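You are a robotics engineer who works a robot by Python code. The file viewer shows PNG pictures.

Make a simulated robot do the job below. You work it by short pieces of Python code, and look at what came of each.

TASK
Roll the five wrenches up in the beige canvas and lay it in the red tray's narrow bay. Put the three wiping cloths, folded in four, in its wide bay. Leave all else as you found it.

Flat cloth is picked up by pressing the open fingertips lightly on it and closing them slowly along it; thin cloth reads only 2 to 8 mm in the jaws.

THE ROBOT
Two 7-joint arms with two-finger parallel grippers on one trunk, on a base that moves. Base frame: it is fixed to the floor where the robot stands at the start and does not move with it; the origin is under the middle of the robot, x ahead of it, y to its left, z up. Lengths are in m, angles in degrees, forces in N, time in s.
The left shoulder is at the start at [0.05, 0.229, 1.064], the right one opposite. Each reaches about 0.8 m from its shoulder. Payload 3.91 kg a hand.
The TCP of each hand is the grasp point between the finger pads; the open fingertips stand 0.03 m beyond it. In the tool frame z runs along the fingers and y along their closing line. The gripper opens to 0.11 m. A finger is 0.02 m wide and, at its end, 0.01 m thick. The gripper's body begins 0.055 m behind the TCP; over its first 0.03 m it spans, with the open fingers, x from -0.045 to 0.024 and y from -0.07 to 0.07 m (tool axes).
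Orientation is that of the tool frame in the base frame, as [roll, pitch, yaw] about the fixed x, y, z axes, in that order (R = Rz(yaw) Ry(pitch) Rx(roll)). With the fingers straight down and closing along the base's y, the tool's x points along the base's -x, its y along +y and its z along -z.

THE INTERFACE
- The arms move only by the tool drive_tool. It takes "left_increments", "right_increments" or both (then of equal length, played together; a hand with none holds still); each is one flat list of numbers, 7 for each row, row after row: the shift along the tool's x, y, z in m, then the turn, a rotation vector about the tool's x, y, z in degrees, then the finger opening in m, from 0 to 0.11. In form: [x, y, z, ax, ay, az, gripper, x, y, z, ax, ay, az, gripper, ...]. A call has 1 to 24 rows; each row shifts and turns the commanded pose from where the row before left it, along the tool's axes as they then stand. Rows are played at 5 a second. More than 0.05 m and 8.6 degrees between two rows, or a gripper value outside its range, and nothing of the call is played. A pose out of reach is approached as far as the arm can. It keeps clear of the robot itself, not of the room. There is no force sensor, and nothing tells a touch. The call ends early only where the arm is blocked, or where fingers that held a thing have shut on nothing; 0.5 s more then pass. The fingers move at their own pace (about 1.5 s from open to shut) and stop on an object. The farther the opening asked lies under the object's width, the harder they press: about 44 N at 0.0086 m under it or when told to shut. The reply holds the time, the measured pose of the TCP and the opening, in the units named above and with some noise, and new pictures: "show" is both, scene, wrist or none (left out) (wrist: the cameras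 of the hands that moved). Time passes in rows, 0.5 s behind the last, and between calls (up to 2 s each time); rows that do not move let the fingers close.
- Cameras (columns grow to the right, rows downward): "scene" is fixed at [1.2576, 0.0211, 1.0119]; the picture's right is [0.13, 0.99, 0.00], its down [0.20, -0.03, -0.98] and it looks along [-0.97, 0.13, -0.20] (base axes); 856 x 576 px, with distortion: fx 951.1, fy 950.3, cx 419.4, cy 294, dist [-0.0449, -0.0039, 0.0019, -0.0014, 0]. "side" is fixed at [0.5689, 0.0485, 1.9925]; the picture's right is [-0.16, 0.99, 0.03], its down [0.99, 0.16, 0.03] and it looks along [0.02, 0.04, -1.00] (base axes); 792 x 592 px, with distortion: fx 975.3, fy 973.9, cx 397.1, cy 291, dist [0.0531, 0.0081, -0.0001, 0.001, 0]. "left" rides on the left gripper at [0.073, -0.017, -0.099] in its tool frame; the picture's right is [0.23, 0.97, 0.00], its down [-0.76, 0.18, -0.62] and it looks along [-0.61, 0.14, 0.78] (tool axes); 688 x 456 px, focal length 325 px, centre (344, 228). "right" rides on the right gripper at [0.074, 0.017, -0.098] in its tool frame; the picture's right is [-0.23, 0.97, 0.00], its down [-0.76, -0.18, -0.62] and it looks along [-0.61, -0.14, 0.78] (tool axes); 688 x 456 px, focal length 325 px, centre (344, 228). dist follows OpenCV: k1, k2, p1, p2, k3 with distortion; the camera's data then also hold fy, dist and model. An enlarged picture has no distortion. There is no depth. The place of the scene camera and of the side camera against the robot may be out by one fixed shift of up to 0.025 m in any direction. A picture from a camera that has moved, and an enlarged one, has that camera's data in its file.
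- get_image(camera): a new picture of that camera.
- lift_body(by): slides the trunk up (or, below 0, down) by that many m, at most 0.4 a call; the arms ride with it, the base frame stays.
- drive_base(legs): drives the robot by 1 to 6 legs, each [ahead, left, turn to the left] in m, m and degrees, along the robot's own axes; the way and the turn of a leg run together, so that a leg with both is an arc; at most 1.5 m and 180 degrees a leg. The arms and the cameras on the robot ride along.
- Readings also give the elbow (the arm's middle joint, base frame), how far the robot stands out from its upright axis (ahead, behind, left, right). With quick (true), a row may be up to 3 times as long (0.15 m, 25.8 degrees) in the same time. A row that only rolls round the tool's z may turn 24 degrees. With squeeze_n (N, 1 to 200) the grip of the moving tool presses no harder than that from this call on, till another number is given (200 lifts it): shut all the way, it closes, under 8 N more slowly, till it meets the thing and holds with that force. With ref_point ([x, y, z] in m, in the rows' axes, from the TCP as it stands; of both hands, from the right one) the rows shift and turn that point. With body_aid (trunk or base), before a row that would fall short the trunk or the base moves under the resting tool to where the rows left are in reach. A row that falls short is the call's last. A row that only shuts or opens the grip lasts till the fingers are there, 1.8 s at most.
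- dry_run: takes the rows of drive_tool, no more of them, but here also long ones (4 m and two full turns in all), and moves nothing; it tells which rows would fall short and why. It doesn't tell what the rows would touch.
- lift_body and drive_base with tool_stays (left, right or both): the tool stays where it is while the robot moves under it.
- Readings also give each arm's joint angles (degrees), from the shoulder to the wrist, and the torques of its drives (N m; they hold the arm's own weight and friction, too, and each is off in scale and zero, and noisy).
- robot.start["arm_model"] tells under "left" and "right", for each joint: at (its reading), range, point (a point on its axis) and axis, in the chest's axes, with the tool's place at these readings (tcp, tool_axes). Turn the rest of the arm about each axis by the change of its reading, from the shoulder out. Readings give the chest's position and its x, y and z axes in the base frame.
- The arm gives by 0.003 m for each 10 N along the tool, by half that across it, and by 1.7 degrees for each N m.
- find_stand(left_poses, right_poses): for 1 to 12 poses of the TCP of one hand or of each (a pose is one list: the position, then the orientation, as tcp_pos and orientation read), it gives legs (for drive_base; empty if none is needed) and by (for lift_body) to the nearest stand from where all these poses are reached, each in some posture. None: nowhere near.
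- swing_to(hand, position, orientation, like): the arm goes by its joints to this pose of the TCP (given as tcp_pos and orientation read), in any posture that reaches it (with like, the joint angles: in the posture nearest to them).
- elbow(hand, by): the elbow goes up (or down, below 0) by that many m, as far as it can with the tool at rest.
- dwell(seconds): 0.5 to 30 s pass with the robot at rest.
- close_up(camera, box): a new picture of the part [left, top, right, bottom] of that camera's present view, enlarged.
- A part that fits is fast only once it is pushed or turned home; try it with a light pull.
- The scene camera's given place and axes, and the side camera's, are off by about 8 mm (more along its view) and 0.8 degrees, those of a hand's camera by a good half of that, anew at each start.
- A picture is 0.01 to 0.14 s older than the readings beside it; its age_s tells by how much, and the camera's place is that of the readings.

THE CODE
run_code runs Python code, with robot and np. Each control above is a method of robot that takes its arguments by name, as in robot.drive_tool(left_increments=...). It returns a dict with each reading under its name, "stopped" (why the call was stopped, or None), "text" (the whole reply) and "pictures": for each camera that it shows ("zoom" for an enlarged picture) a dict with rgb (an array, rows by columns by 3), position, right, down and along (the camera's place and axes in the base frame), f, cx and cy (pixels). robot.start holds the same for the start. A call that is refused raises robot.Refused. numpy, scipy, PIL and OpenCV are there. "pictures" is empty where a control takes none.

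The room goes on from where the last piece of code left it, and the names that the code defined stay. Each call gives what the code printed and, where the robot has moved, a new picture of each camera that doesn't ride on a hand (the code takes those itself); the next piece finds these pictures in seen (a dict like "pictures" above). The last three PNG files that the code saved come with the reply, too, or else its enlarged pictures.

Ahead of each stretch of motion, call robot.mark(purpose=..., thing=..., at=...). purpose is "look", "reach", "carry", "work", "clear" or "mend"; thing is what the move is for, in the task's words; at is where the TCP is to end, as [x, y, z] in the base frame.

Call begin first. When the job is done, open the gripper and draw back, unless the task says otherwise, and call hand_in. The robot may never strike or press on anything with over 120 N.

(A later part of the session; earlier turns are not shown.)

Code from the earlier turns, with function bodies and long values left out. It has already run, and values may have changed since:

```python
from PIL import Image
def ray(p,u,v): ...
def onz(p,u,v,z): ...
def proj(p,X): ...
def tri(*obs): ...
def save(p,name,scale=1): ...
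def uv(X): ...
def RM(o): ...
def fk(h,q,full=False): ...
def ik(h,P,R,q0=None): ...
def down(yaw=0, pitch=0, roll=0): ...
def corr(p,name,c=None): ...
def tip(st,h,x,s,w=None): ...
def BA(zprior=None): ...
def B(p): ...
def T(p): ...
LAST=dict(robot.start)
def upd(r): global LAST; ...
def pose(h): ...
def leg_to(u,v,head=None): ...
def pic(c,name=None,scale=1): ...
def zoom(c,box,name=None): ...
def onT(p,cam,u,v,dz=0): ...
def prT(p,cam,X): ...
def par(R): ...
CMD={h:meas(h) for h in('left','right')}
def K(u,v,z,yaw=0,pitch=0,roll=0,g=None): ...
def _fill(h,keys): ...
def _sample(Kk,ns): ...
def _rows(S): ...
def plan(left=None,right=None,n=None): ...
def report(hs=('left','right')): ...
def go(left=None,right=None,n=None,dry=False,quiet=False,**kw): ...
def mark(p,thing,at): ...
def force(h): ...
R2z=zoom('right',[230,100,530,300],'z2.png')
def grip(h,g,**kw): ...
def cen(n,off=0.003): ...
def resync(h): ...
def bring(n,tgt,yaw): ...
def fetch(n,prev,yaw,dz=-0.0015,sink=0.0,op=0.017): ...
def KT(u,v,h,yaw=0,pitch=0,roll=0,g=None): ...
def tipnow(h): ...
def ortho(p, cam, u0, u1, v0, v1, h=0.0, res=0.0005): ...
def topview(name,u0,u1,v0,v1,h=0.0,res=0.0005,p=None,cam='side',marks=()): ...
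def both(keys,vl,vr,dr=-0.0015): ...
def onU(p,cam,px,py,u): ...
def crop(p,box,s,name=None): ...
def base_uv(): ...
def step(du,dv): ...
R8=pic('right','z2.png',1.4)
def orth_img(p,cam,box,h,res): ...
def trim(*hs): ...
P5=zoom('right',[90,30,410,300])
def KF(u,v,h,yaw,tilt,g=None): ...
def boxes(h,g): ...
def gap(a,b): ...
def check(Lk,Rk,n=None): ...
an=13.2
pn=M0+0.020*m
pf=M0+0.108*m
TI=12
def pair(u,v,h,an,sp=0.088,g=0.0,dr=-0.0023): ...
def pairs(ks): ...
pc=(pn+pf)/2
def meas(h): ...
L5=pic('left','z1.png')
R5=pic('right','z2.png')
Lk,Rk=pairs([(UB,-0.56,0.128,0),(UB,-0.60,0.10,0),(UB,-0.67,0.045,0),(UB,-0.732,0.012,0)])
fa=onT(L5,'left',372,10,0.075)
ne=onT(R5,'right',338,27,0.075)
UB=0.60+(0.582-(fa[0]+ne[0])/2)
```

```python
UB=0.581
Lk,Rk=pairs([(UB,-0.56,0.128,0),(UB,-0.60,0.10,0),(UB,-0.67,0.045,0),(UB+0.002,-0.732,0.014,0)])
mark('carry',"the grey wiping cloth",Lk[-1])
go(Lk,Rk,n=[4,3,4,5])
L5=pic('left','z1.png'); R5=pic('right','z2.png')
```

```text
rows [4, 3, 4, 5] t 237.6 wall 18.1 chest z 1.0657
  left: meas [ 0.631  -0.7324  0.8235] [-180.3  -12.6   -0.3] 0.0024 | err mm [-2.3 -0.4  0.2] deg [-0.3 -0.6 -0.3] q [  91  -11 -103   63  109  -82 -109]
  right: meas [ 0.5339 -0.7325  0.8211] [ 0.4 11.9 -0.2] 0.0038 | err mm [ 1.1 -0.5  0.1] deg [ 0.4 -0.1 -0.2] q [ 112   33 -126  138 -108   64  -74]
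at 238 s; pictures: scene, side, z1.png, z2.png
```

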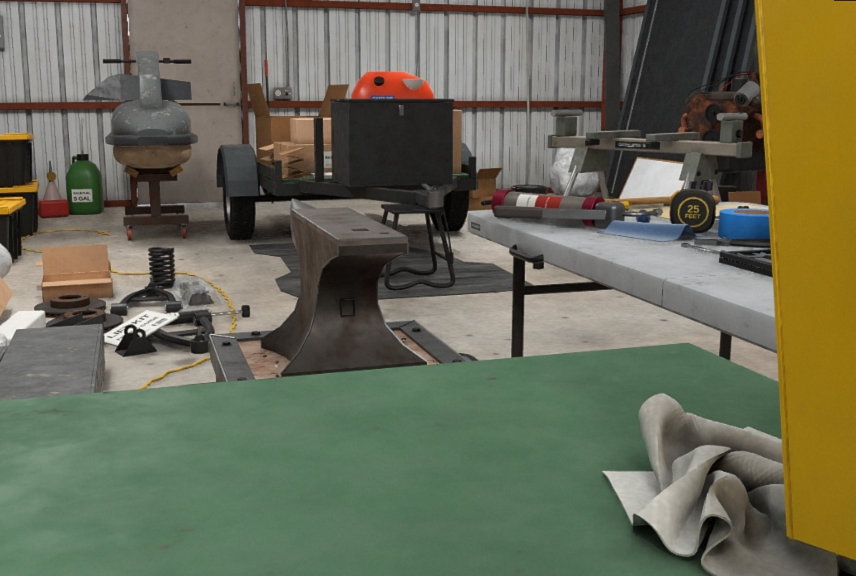

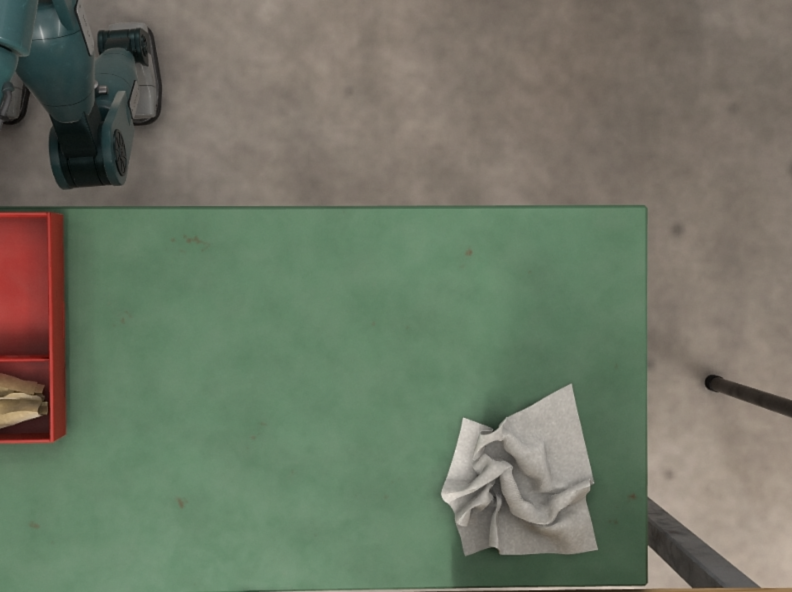

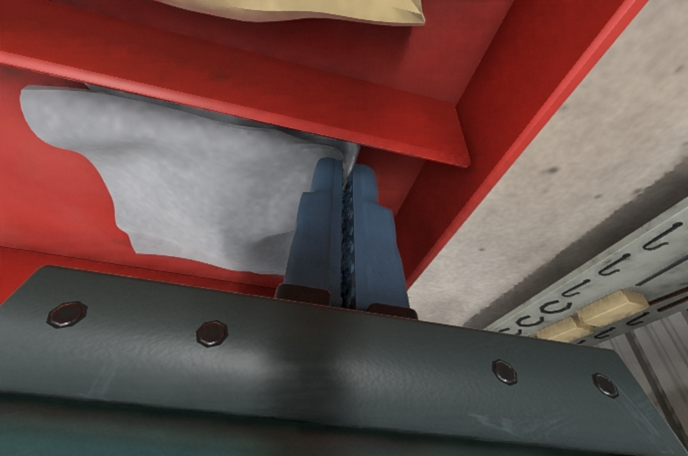

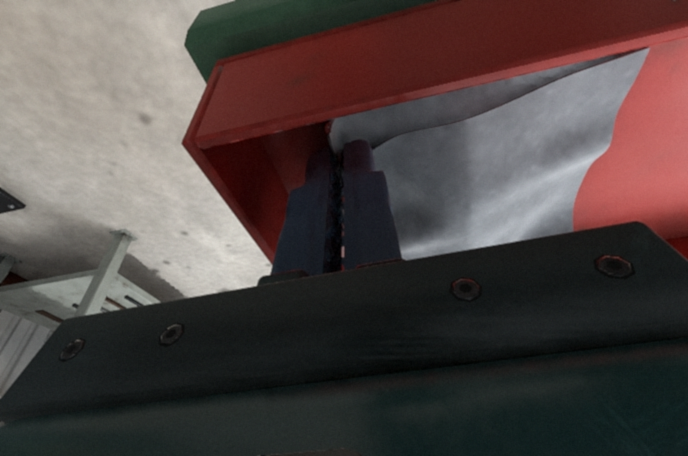

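```python
Lk,Rk=pairs([(UB+0.002,-0.731,0.014,0,0.088,0.016),(UB+0.002,-0.733,0.075,0,0.088,0.016)])
Lk+=[KT(0.72,-0.60,0.13,-110,0,0,0.04)]; Rk+=[KT(0.59,-0.73,0.13,0,0,0,0.04)]
check(Lk,Rk,[1,4,8])
mark('clear',"the grey wiping cloth",Lk[-1])
go(Lk,Rk,n=[1,4,8])
L5=pic('left','z1.png',1.4); R5=pic('right','z2.png',1.4)
topview('z3.png',0.48,0.68,-0.78,-0.56,h=0.008,res=0.0003,p=R5,cam='right');
```

```text
hand gap mm [36, 36, 36, 36, 36, 36, 35, 35, 36, 39, 45, 50, 54, 55, 58, 61, 63]
[1, 4, 11] every row is in reach
rows [1, 4, 11] t 241.3 wall 4.9 chest z 1.0656
  left: meas [ 0.7194 -0.6002  0.9394] [-110.1   -0.5   -0.4] 0.0399 | err mm [-0.6 -0.2 -0.6] deg [-0.1 -0.5 -0.4] q [ 109   10 -106   75  112  -83  -49]
  right: meas [ 0.5911 -0.7303  0.9402] [ 0.5 -0.2  0.1] 0.0403 | err mm [ 1.1 -0.3  0.2] deg [ 0.5 -0.2  0.1] q [ 122   37 -114  118  -68   76 -107]
at 241 s; pictures: scene, side, z1.png, z2.png, z3.png
```

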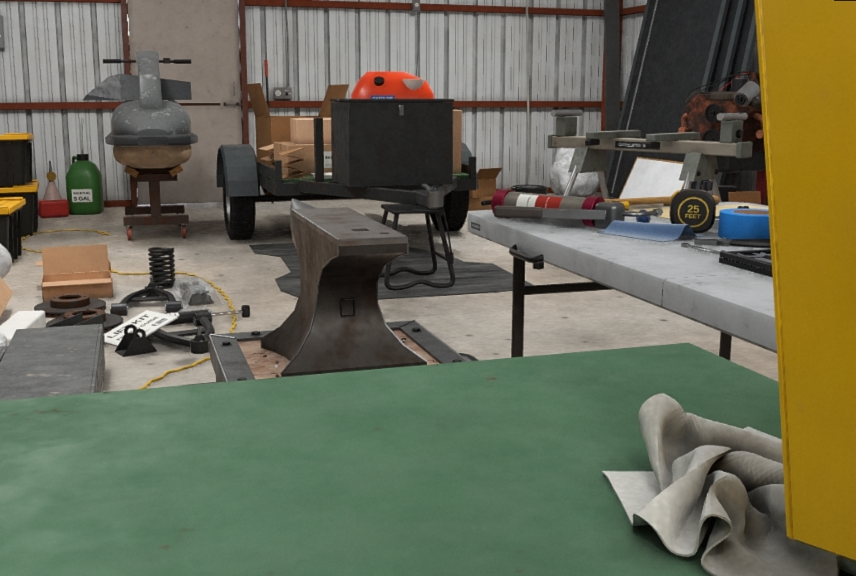

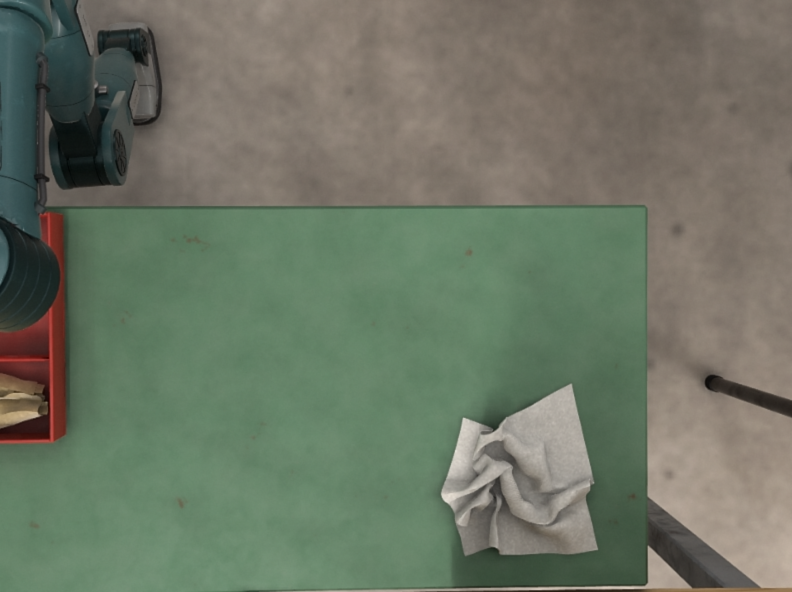

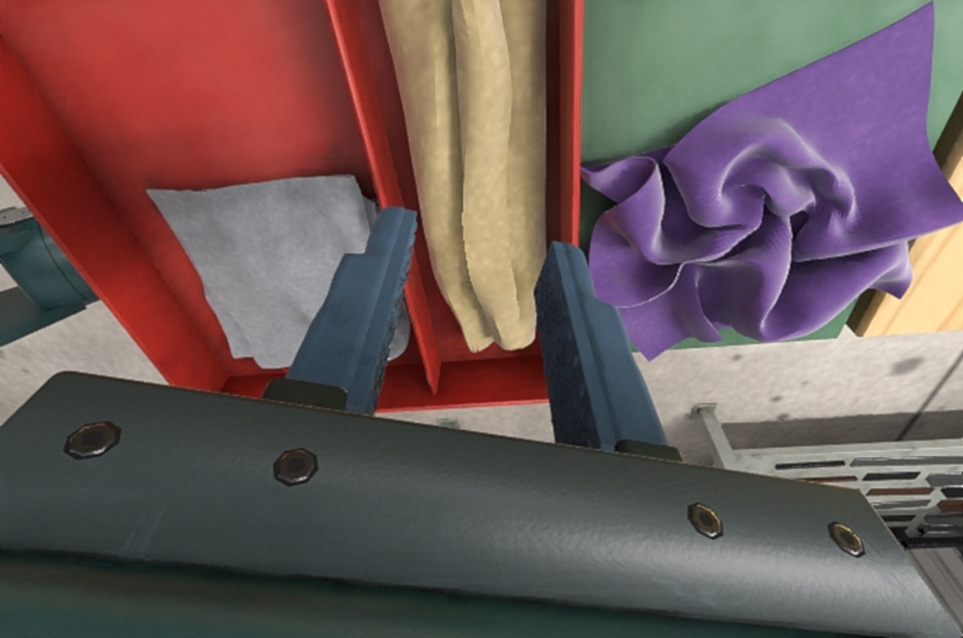

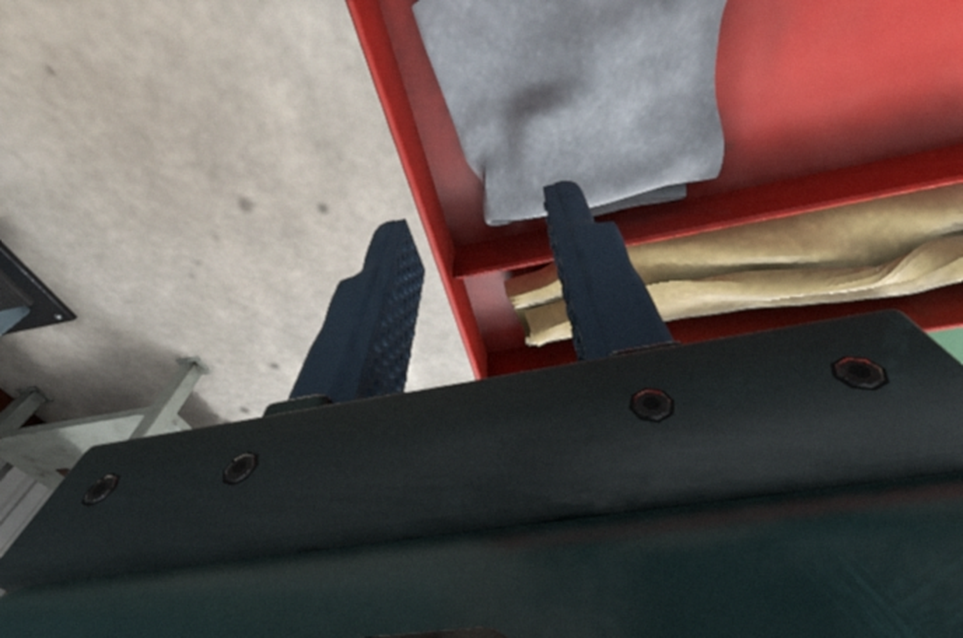

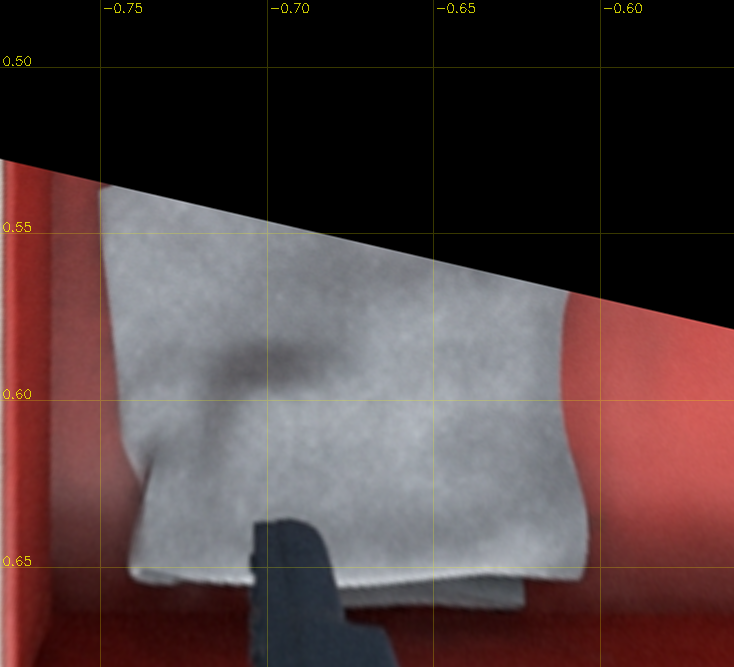

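```python
P9=zoom('left',[395,0,688,270]); L9=pic('left')
box=(0.74,1.0,-0.82,-0.55)
a=orth_img(L9,'left',box,0.002,0.0005); b=orth_img(R8,'right',box,0.002,0.0005); c_=orth_img(P5,'right',box,0.002,0.0005); d_=orth_img(R2z,'right',box,0.002,0.0005)
Image.fromarray(np.vstack([np.hstack([a,b]),np.hstack([c_,d_])])).save('z1.png'); save(P9,'z2.png',1.4)
```

```text
at 241 s; pictures: tmp.png, z1.png, z2.png
```

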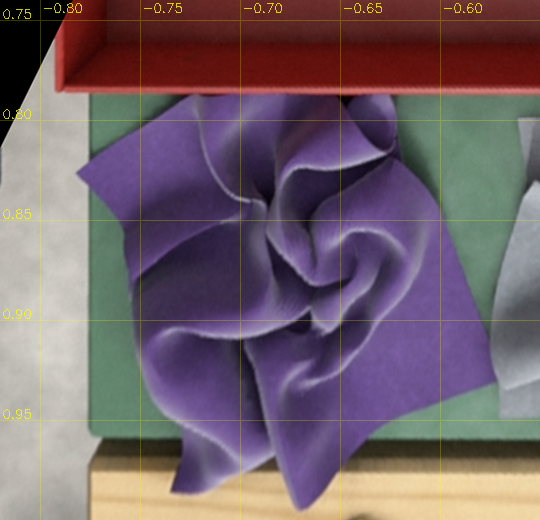

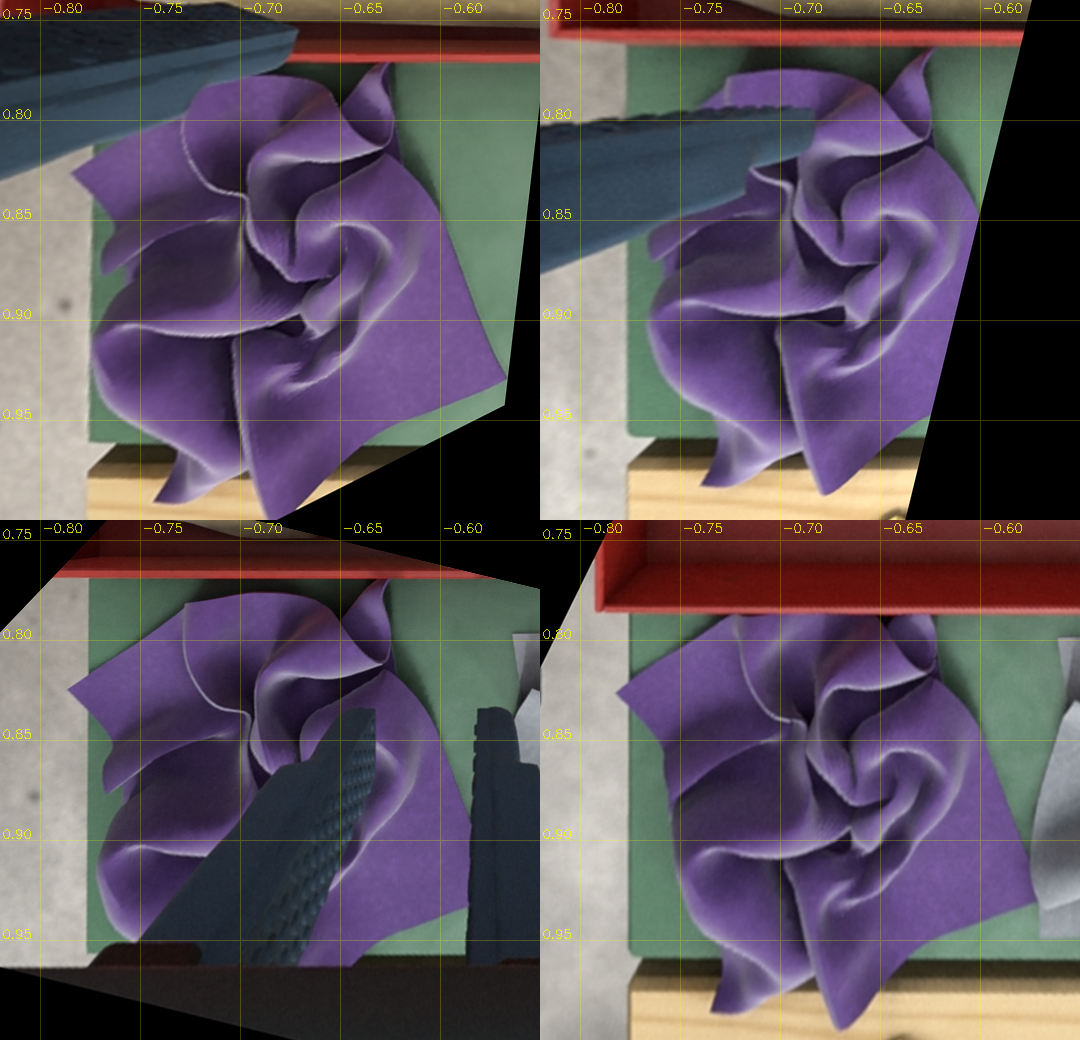

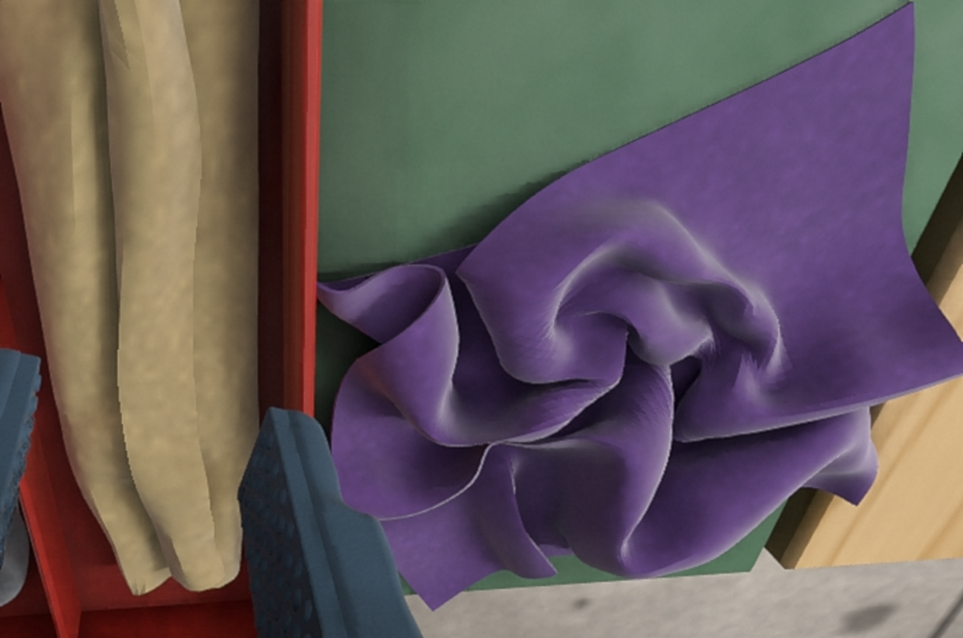

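```python
trim()
yR=-57
Rk=[KT(0.832,-0.756,0.045,yR,0,0,0.038)]; Lk=[KT(0.76,-0.555,0.10,-90,0,0,0.038)]
check(Lk,Rk,[10])
mark('reach',"the purple wiping cloth's corner",KT(0.834,-0.754,0))
go(Lk,Rk,n=[10])
R5=pic('right','z1.png',1.4); topview('z2.png',0.76,0.92,-0.82,-0.66,h=0.002,res=0.00022,p=R5,cam='right');
L5=pic('left'); topview('z3.png',0.74,0.90,-0.72,-0.56,h=0.002,res=0.00022,p=L5,cam='left');
```

```text
hand gap mm [63, 55, 51, 49, 50, 51, 48, 40, 40, 44, 54]
[10] every row is in reach
rows [10] t 243.7 wall 1.7 chest z 1.0652
  left: meas [ 0.7596 -0.5546  0.9092] [-89.9  -0.3   0.2] 0.0399 | err mm [-0.4  0.4 -0.8] deg [ 0.1 -0.3  0.2] q [ 106   12 -111   69  111  -81  -38]
  right: meas [ 0.8314 -0.7576  0.8544] [-57.3   0.1  -0.2] 0.0374 | err mm [-0.6 -1.6 -0.6] deg [-0.3  0.1 -0.2] q [ 100   14 -119   50  -66   76  -92]
at 244 s; pictures: scene, side, z1.png, z2.png, z3.png
```

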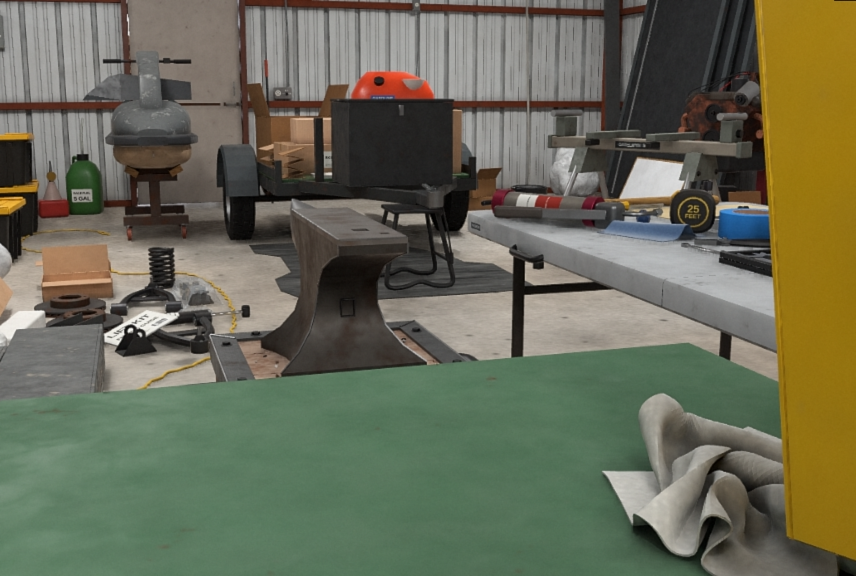

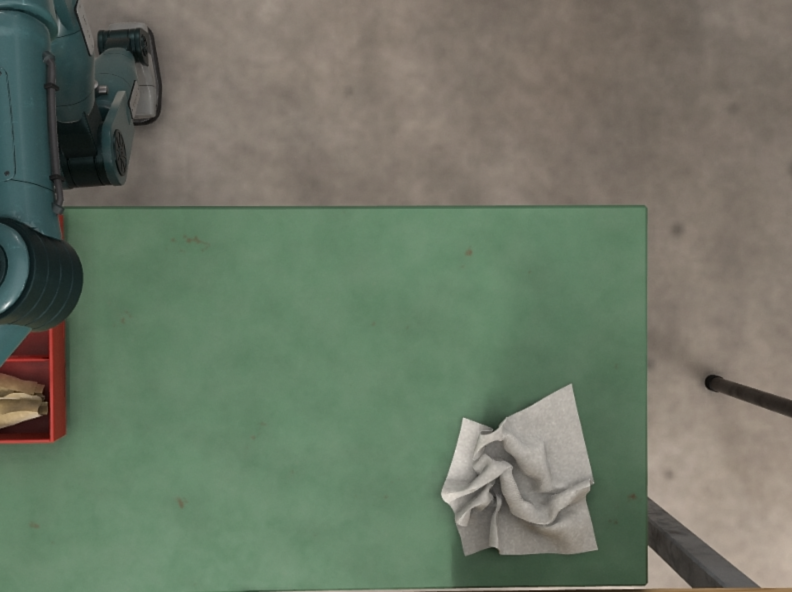

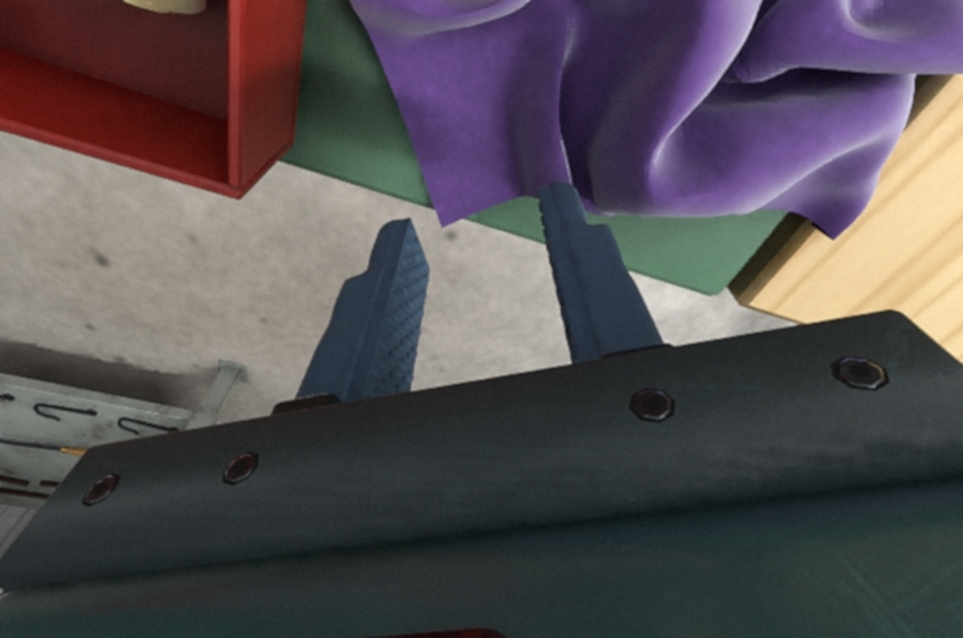

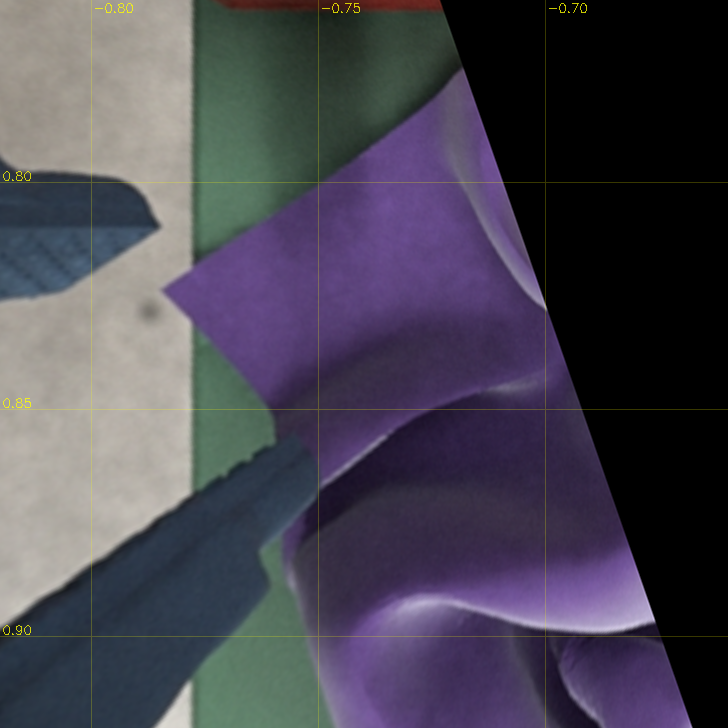

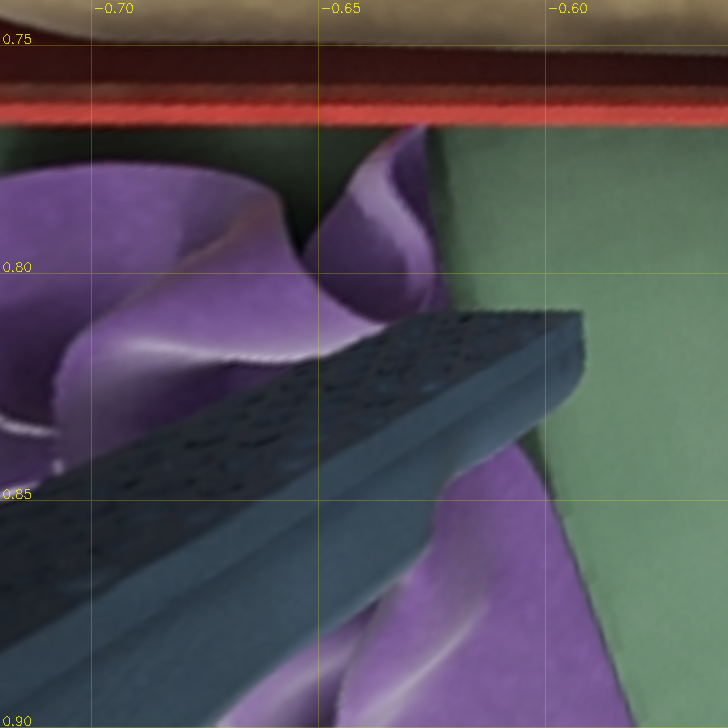

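```python
trim('right')
e=np.array([0.824,0.566]); cR=np.array([0.834,-0.758]); yR=-55.5
go(right=[KT(*cR,-0.0038,yR,0,0,0.038)],n=[5])
R5=zoom('right',[200,60,500,260],'z1.png')
mark('work',"the purple wiping cloth's corner",KT(*cR,-0.003))
go(right=[KT(*(cR+0.009*e),-0.0038,yR,0,0,0.0)],n=[8])
R5=zoom('right',[200,60,500,260],'z2.png')
```

```text
rows [5] t 245.3 wall 2.4 chest z 1.0652
  right: meas [ 0.835  -0.7583  0.8093] [-55.4   0.1  -0. ] 0.0371 | err mm [ 1.  -0.3  3.1] deg [ 0.1  0.1 -0. ] q [  94   12 -119   47  -67   73  -95]
rows [8] t 252.2 wall 19.7 chest z 1.0652
  right: meas [ 0.8424 -0.7534  0.8095] [-55.4   0.2   0. ] 0.0003 | err mm [ 1.  -0.5  3.3] deg [0.1 0.2 0. ] q [  93   10 -118   42  -67   74  -97]
at 252 s; pictures: scene, side, z1.png, z2.png
```

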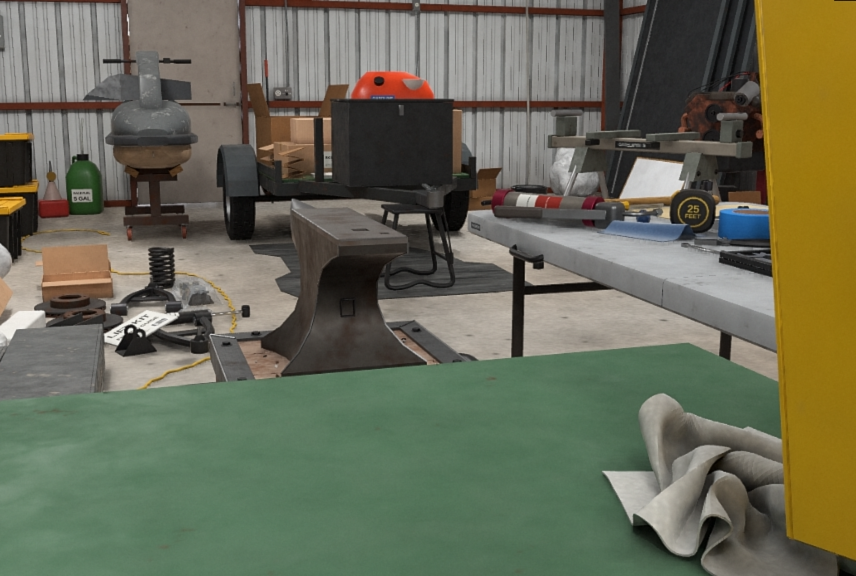

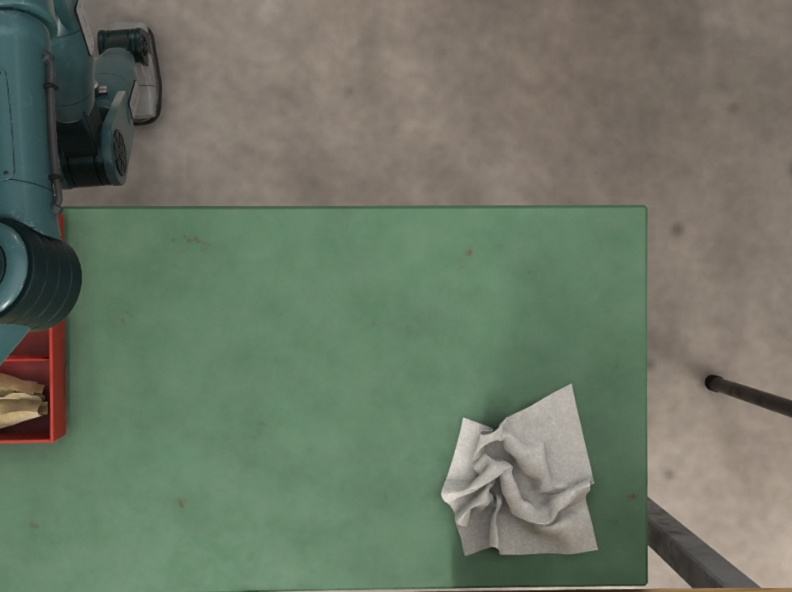

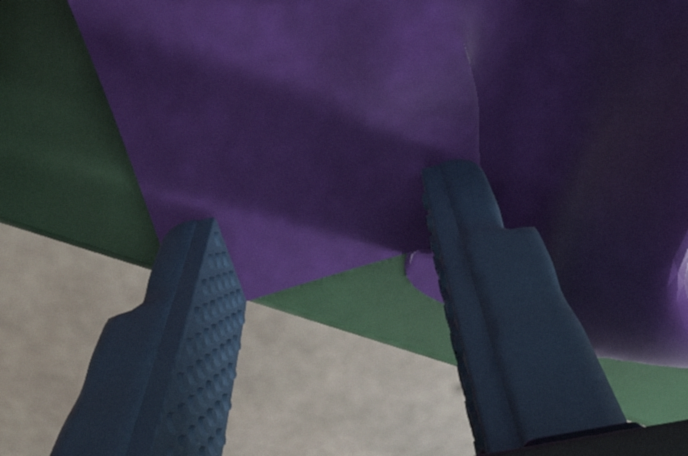

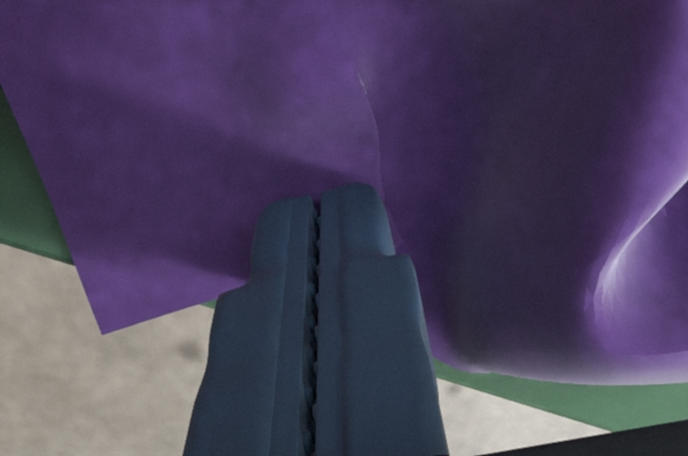

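```python
R5=pic('right','z1.png',1.4); topview('z2.png',0.76,0.90,-0.82,-0.66,h=0.002,res=0.0002,p=R5,cam='right');
print(tipnow('right'))
```

```text
[ 0.8425 -0.7534 -0.0005]
at 252 s; pictures: z1.png, z2.png
```

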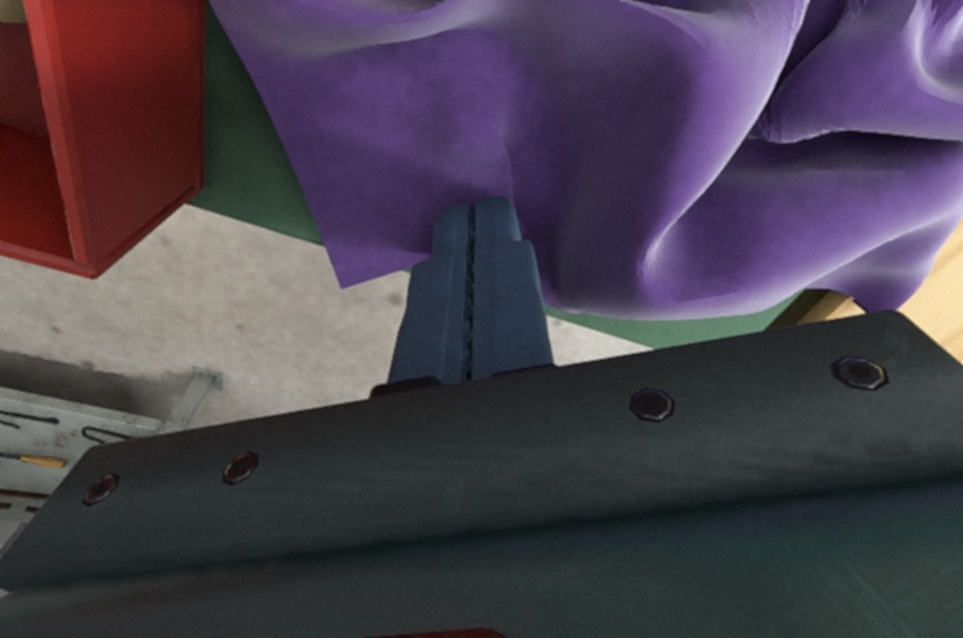

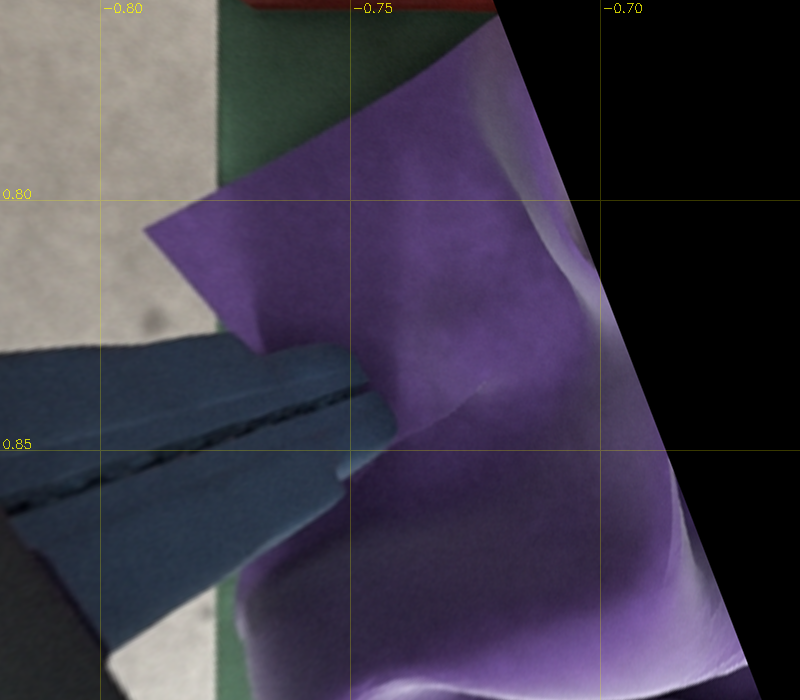

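```python
ap=np.array([0.806,-0.7915]); d=np.array([-0.485,0.875]); e=np.array([0.875,0.485]); yR=-61
cR=ap+0.025*d+0.021*e-[0.001,0]
s=CMD['right']
mark('mend',"the purple wiping cloth's corner",KT(*cR,-0.003))
go(right=[KT(s[0],s[1],0.008,-56,0,0,0.006),KT(*cR,0.008,yR,0,0,0.034),KT(*cR,-0.0035,yR,0,0,0.034)],n=[2,3,3])
R5=zoom('right',[200,60,500,260],'z1.png')
```

```text
rows [2, 3, 3] t 254.0 wall 4.6 chest z 1.0645
  right: meas [ 0.8125 -0.7596  0.8088] [-61.2  -0.1   0. ] 0.0339 | err mm [ 1.2 -0.2  2.3] deg [-0.2 -0.1  0. ] q [  98   16 -122   58  -66   70  -84]
at 254 s; pictures: scene, side, z1.png
```

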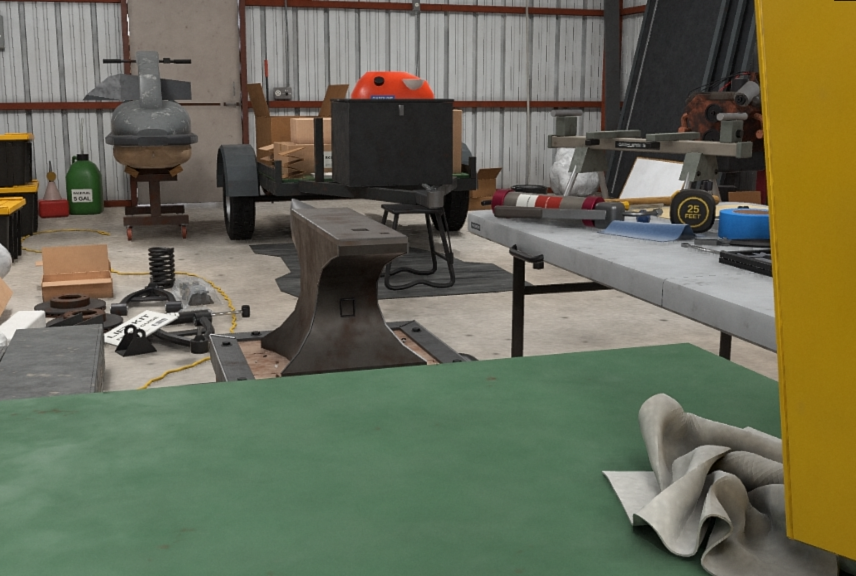

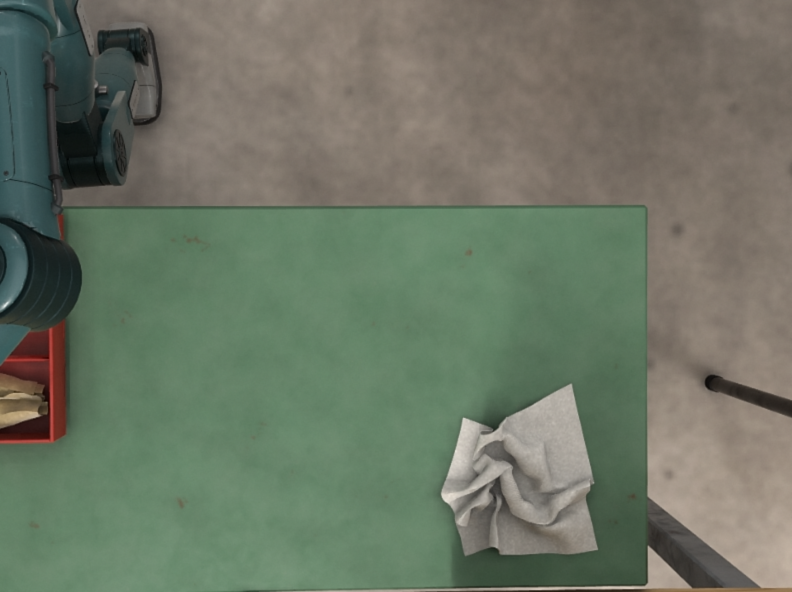

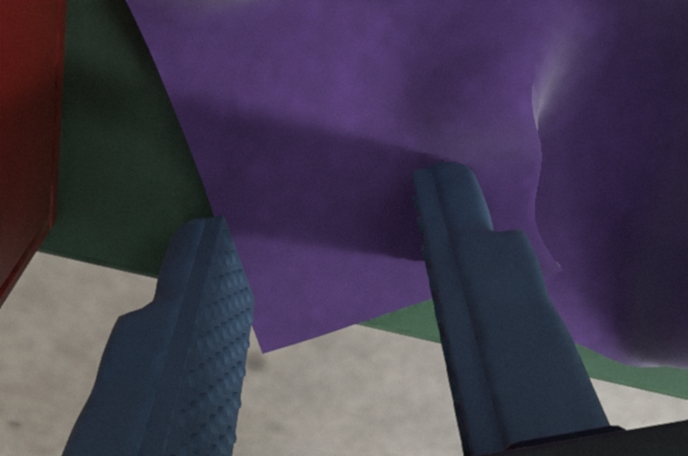

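```python
cR=cR+0.0045*e
go(right=[KT(*(cR-0.003*e),0.002,yR,0,0,0.034),KT(*cR,0.002,yR,0,0,0.034),KT(*cR,-0.0035,yR,0,0,0.034)],n=[1,1,2],quiet=True)
R5=zoom('right',[200,60,500,260],'z1.png')
mark('work',"the purple wiping cloth's corner",KT(*cR,-0.003))
go(right=[KT(*(cR+0.009*e),-0.0035,yR,0,0,0.0)],n=[7])
R5=zoom('right',[200,60,500,260],'z2.png')
```

```text
rows [7] t 257.5 wall 6.8 chest z 1.0645
  right: meas [ 0.8239 -0.7531  0.8089] [-61.2   0.3   0.1] 0.0024 | err mm [ 0.8 -0.2  2.4] deg [-0.2  0.3  0.1] q [  96   14 -121   52  -66   71  -86]
at 258 s; pictures: scene, side, z1.png, z2.png
```

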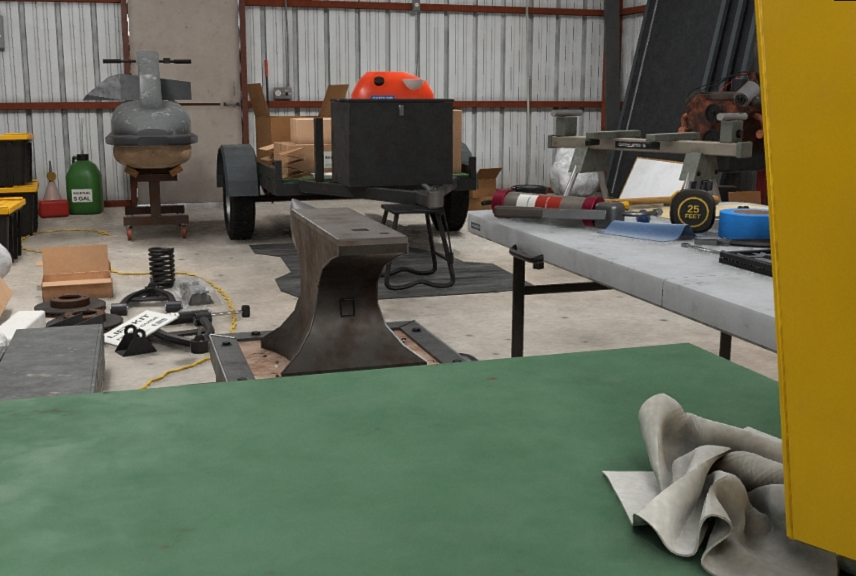

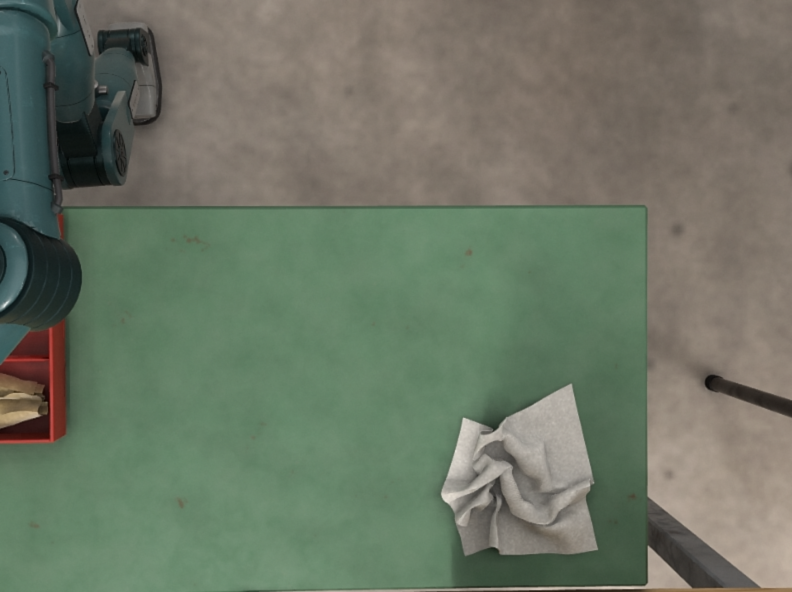

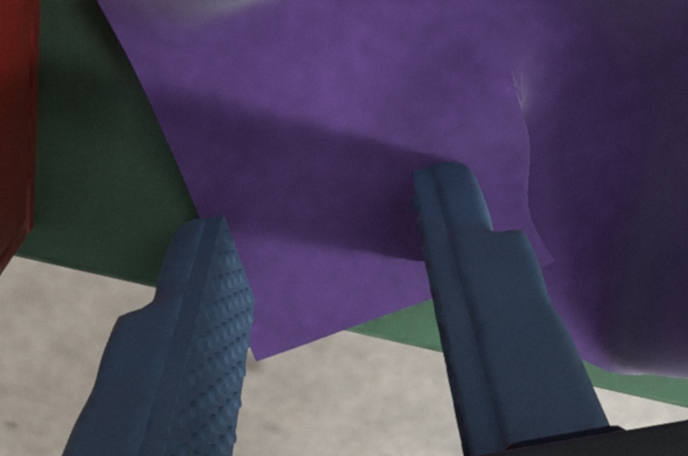

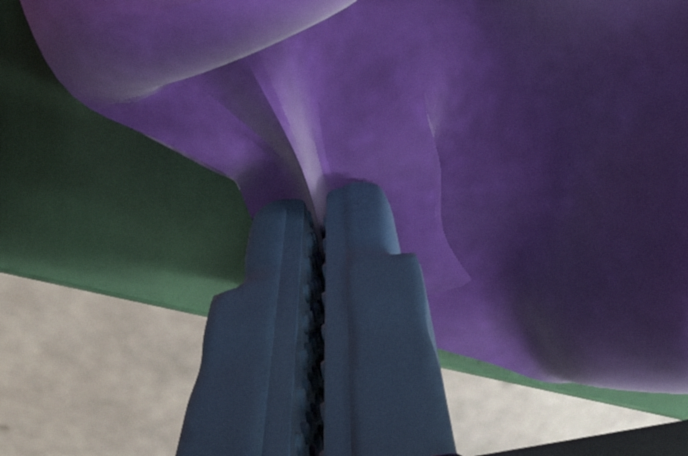

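```python
s=CMD['right']
Rk=[KT(s[0],s[1]-0.005,0.018,-64),KT(0.835,-0.832,0.04,-80)]
mark('work',"the purple wiping cloth",Rk[-1])
go(right=Rk,n=[2,6])
L5=pic('left','z1.png',1.4); topview('z2.png',0.74,0.90,-0.76,-0.56,h=0.002,res=0.00025,p=L5,cam='left'); R5=pic('right','z3.png')
```

```text
rows [2, 6] t 259.5 wall 4.6 chest z 1.0644
  right: meas [ 0.8358 -0.8326  0.851 ] [-80.1  -0.2   0.1] 0.0024 | err mm [ 0.8 -0.6  1. ] deg [-0.1 -0.2  0.1] q [ 100   21 -122   50  -64   76  -77]
at 260 s; pictures: scene, side, z1.png, z2.png, z3.png
```

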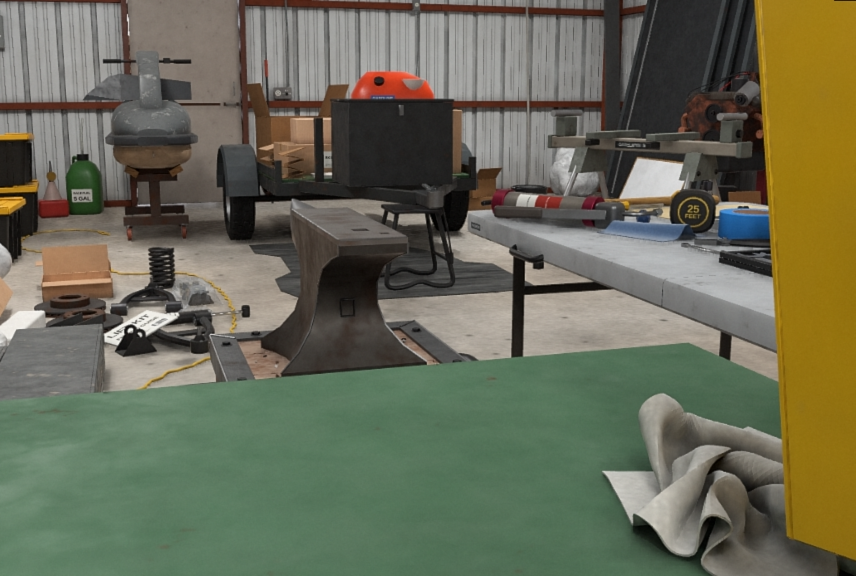

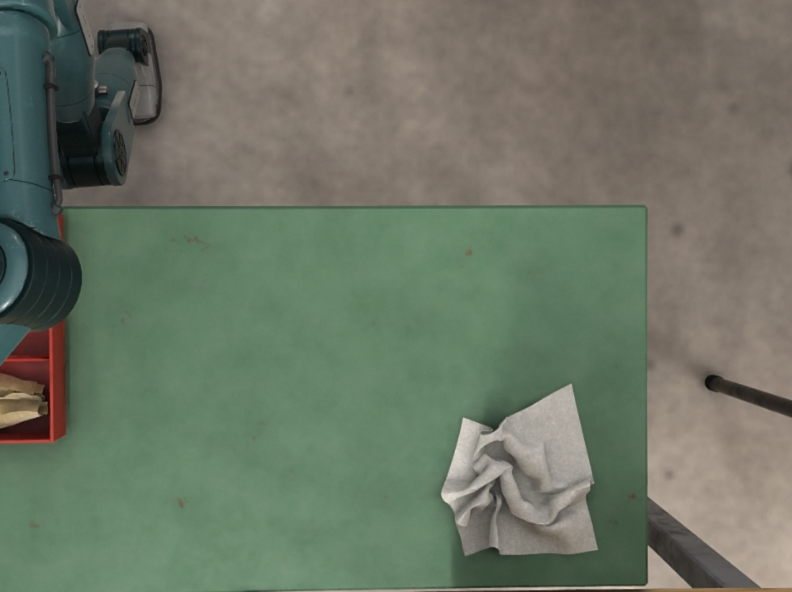

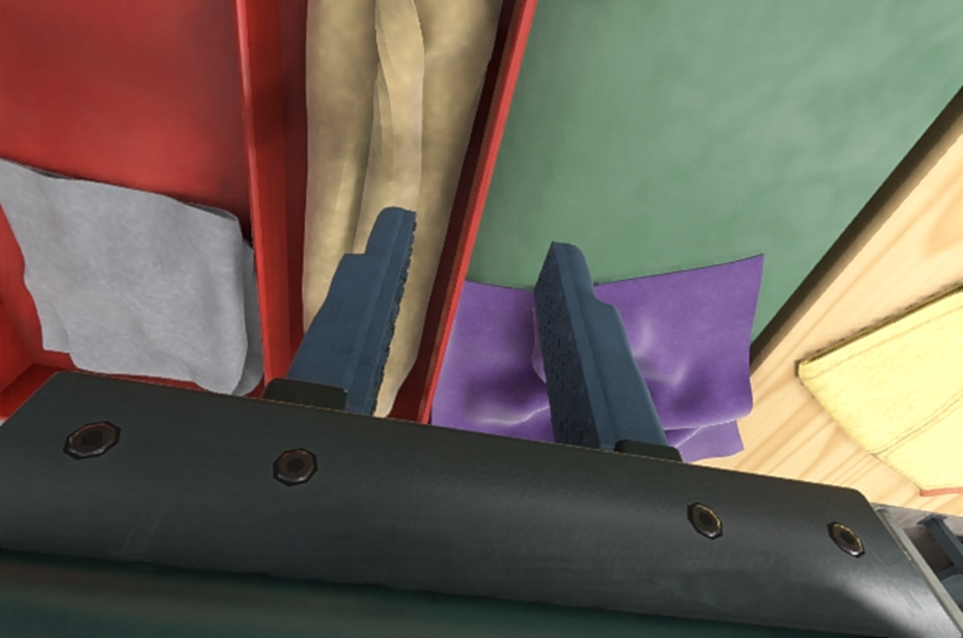

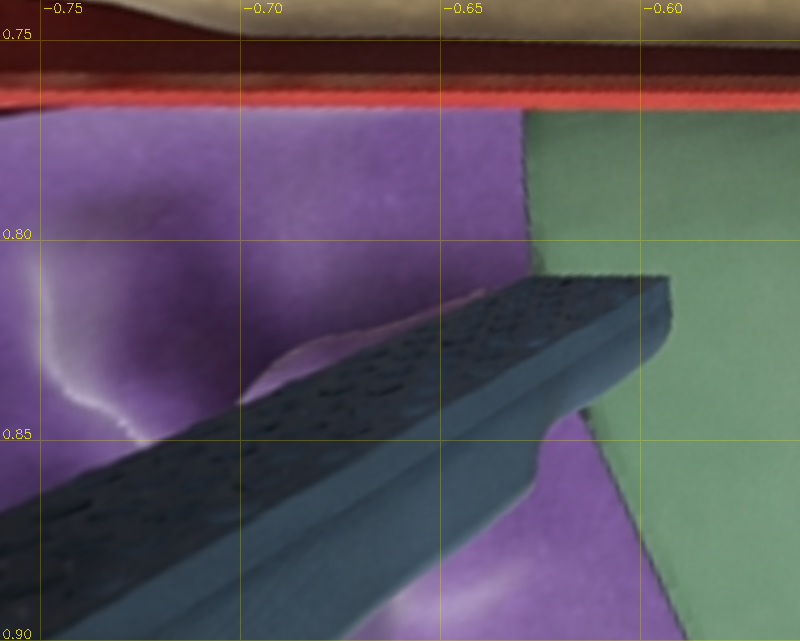

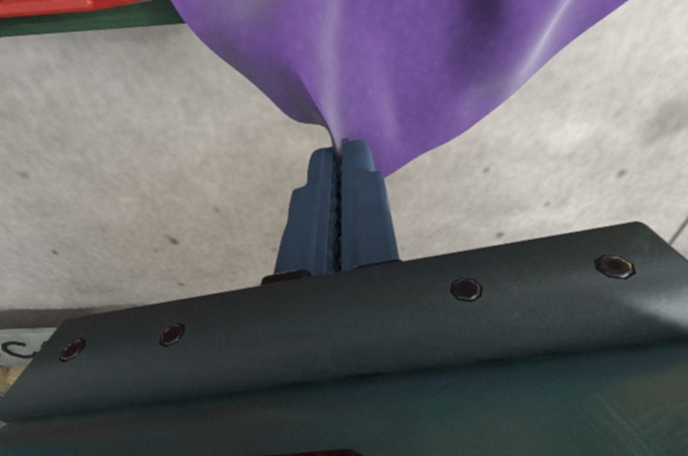

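```python
trim()
cL=np.array([0.7815,-0.659])
Lk=[KT(0.782,-0.645,0.075,-3,0,0,0.038),KT(*cL,0.025,0,0,0,0.038),KT(*cL,-0.001,0,0,0,0.038)]
check(Lk,None,[8,3,3])
Rk=[KT(0.845,-0.832,0.04,-90,0,-10),KT(0.845,-0.832,0.04,-90,0,-10),KT(0.845,-0.832,0.04,-90,0,-10)]
check(Lk,Rk,[8,3,3])
Rk=[KT(0.845,-0.832,0.04,-90,0,12)]*3
check(Lk,Rk,[8,3,3])
```

```text
hand gap mm [134, 131, 128, 124, 119, 111, 101, 93, 81, 71, 62, 49, 38, 29, 21, 17, 14, 12, 16, 23, 26]
[14, 3, 3] every row is in reach
hand gap mm [134, 130, 126, 120, 114, 106, 95, 85, 75, 67, 59, 52, 47, 42, 38, 27, 21, 21, 21, 21, 21]
[14, 3, 3] every row is in reach
hand gap mm [134, 133, 131, 129, 127, 122, 115, 109, 103, 96, 90, 80, 71, 64, 58, 53, 50, 50, 55, 57, 57]
[14, 3, 3] every row is in reach
at 260 s; pictures: scene, side
```

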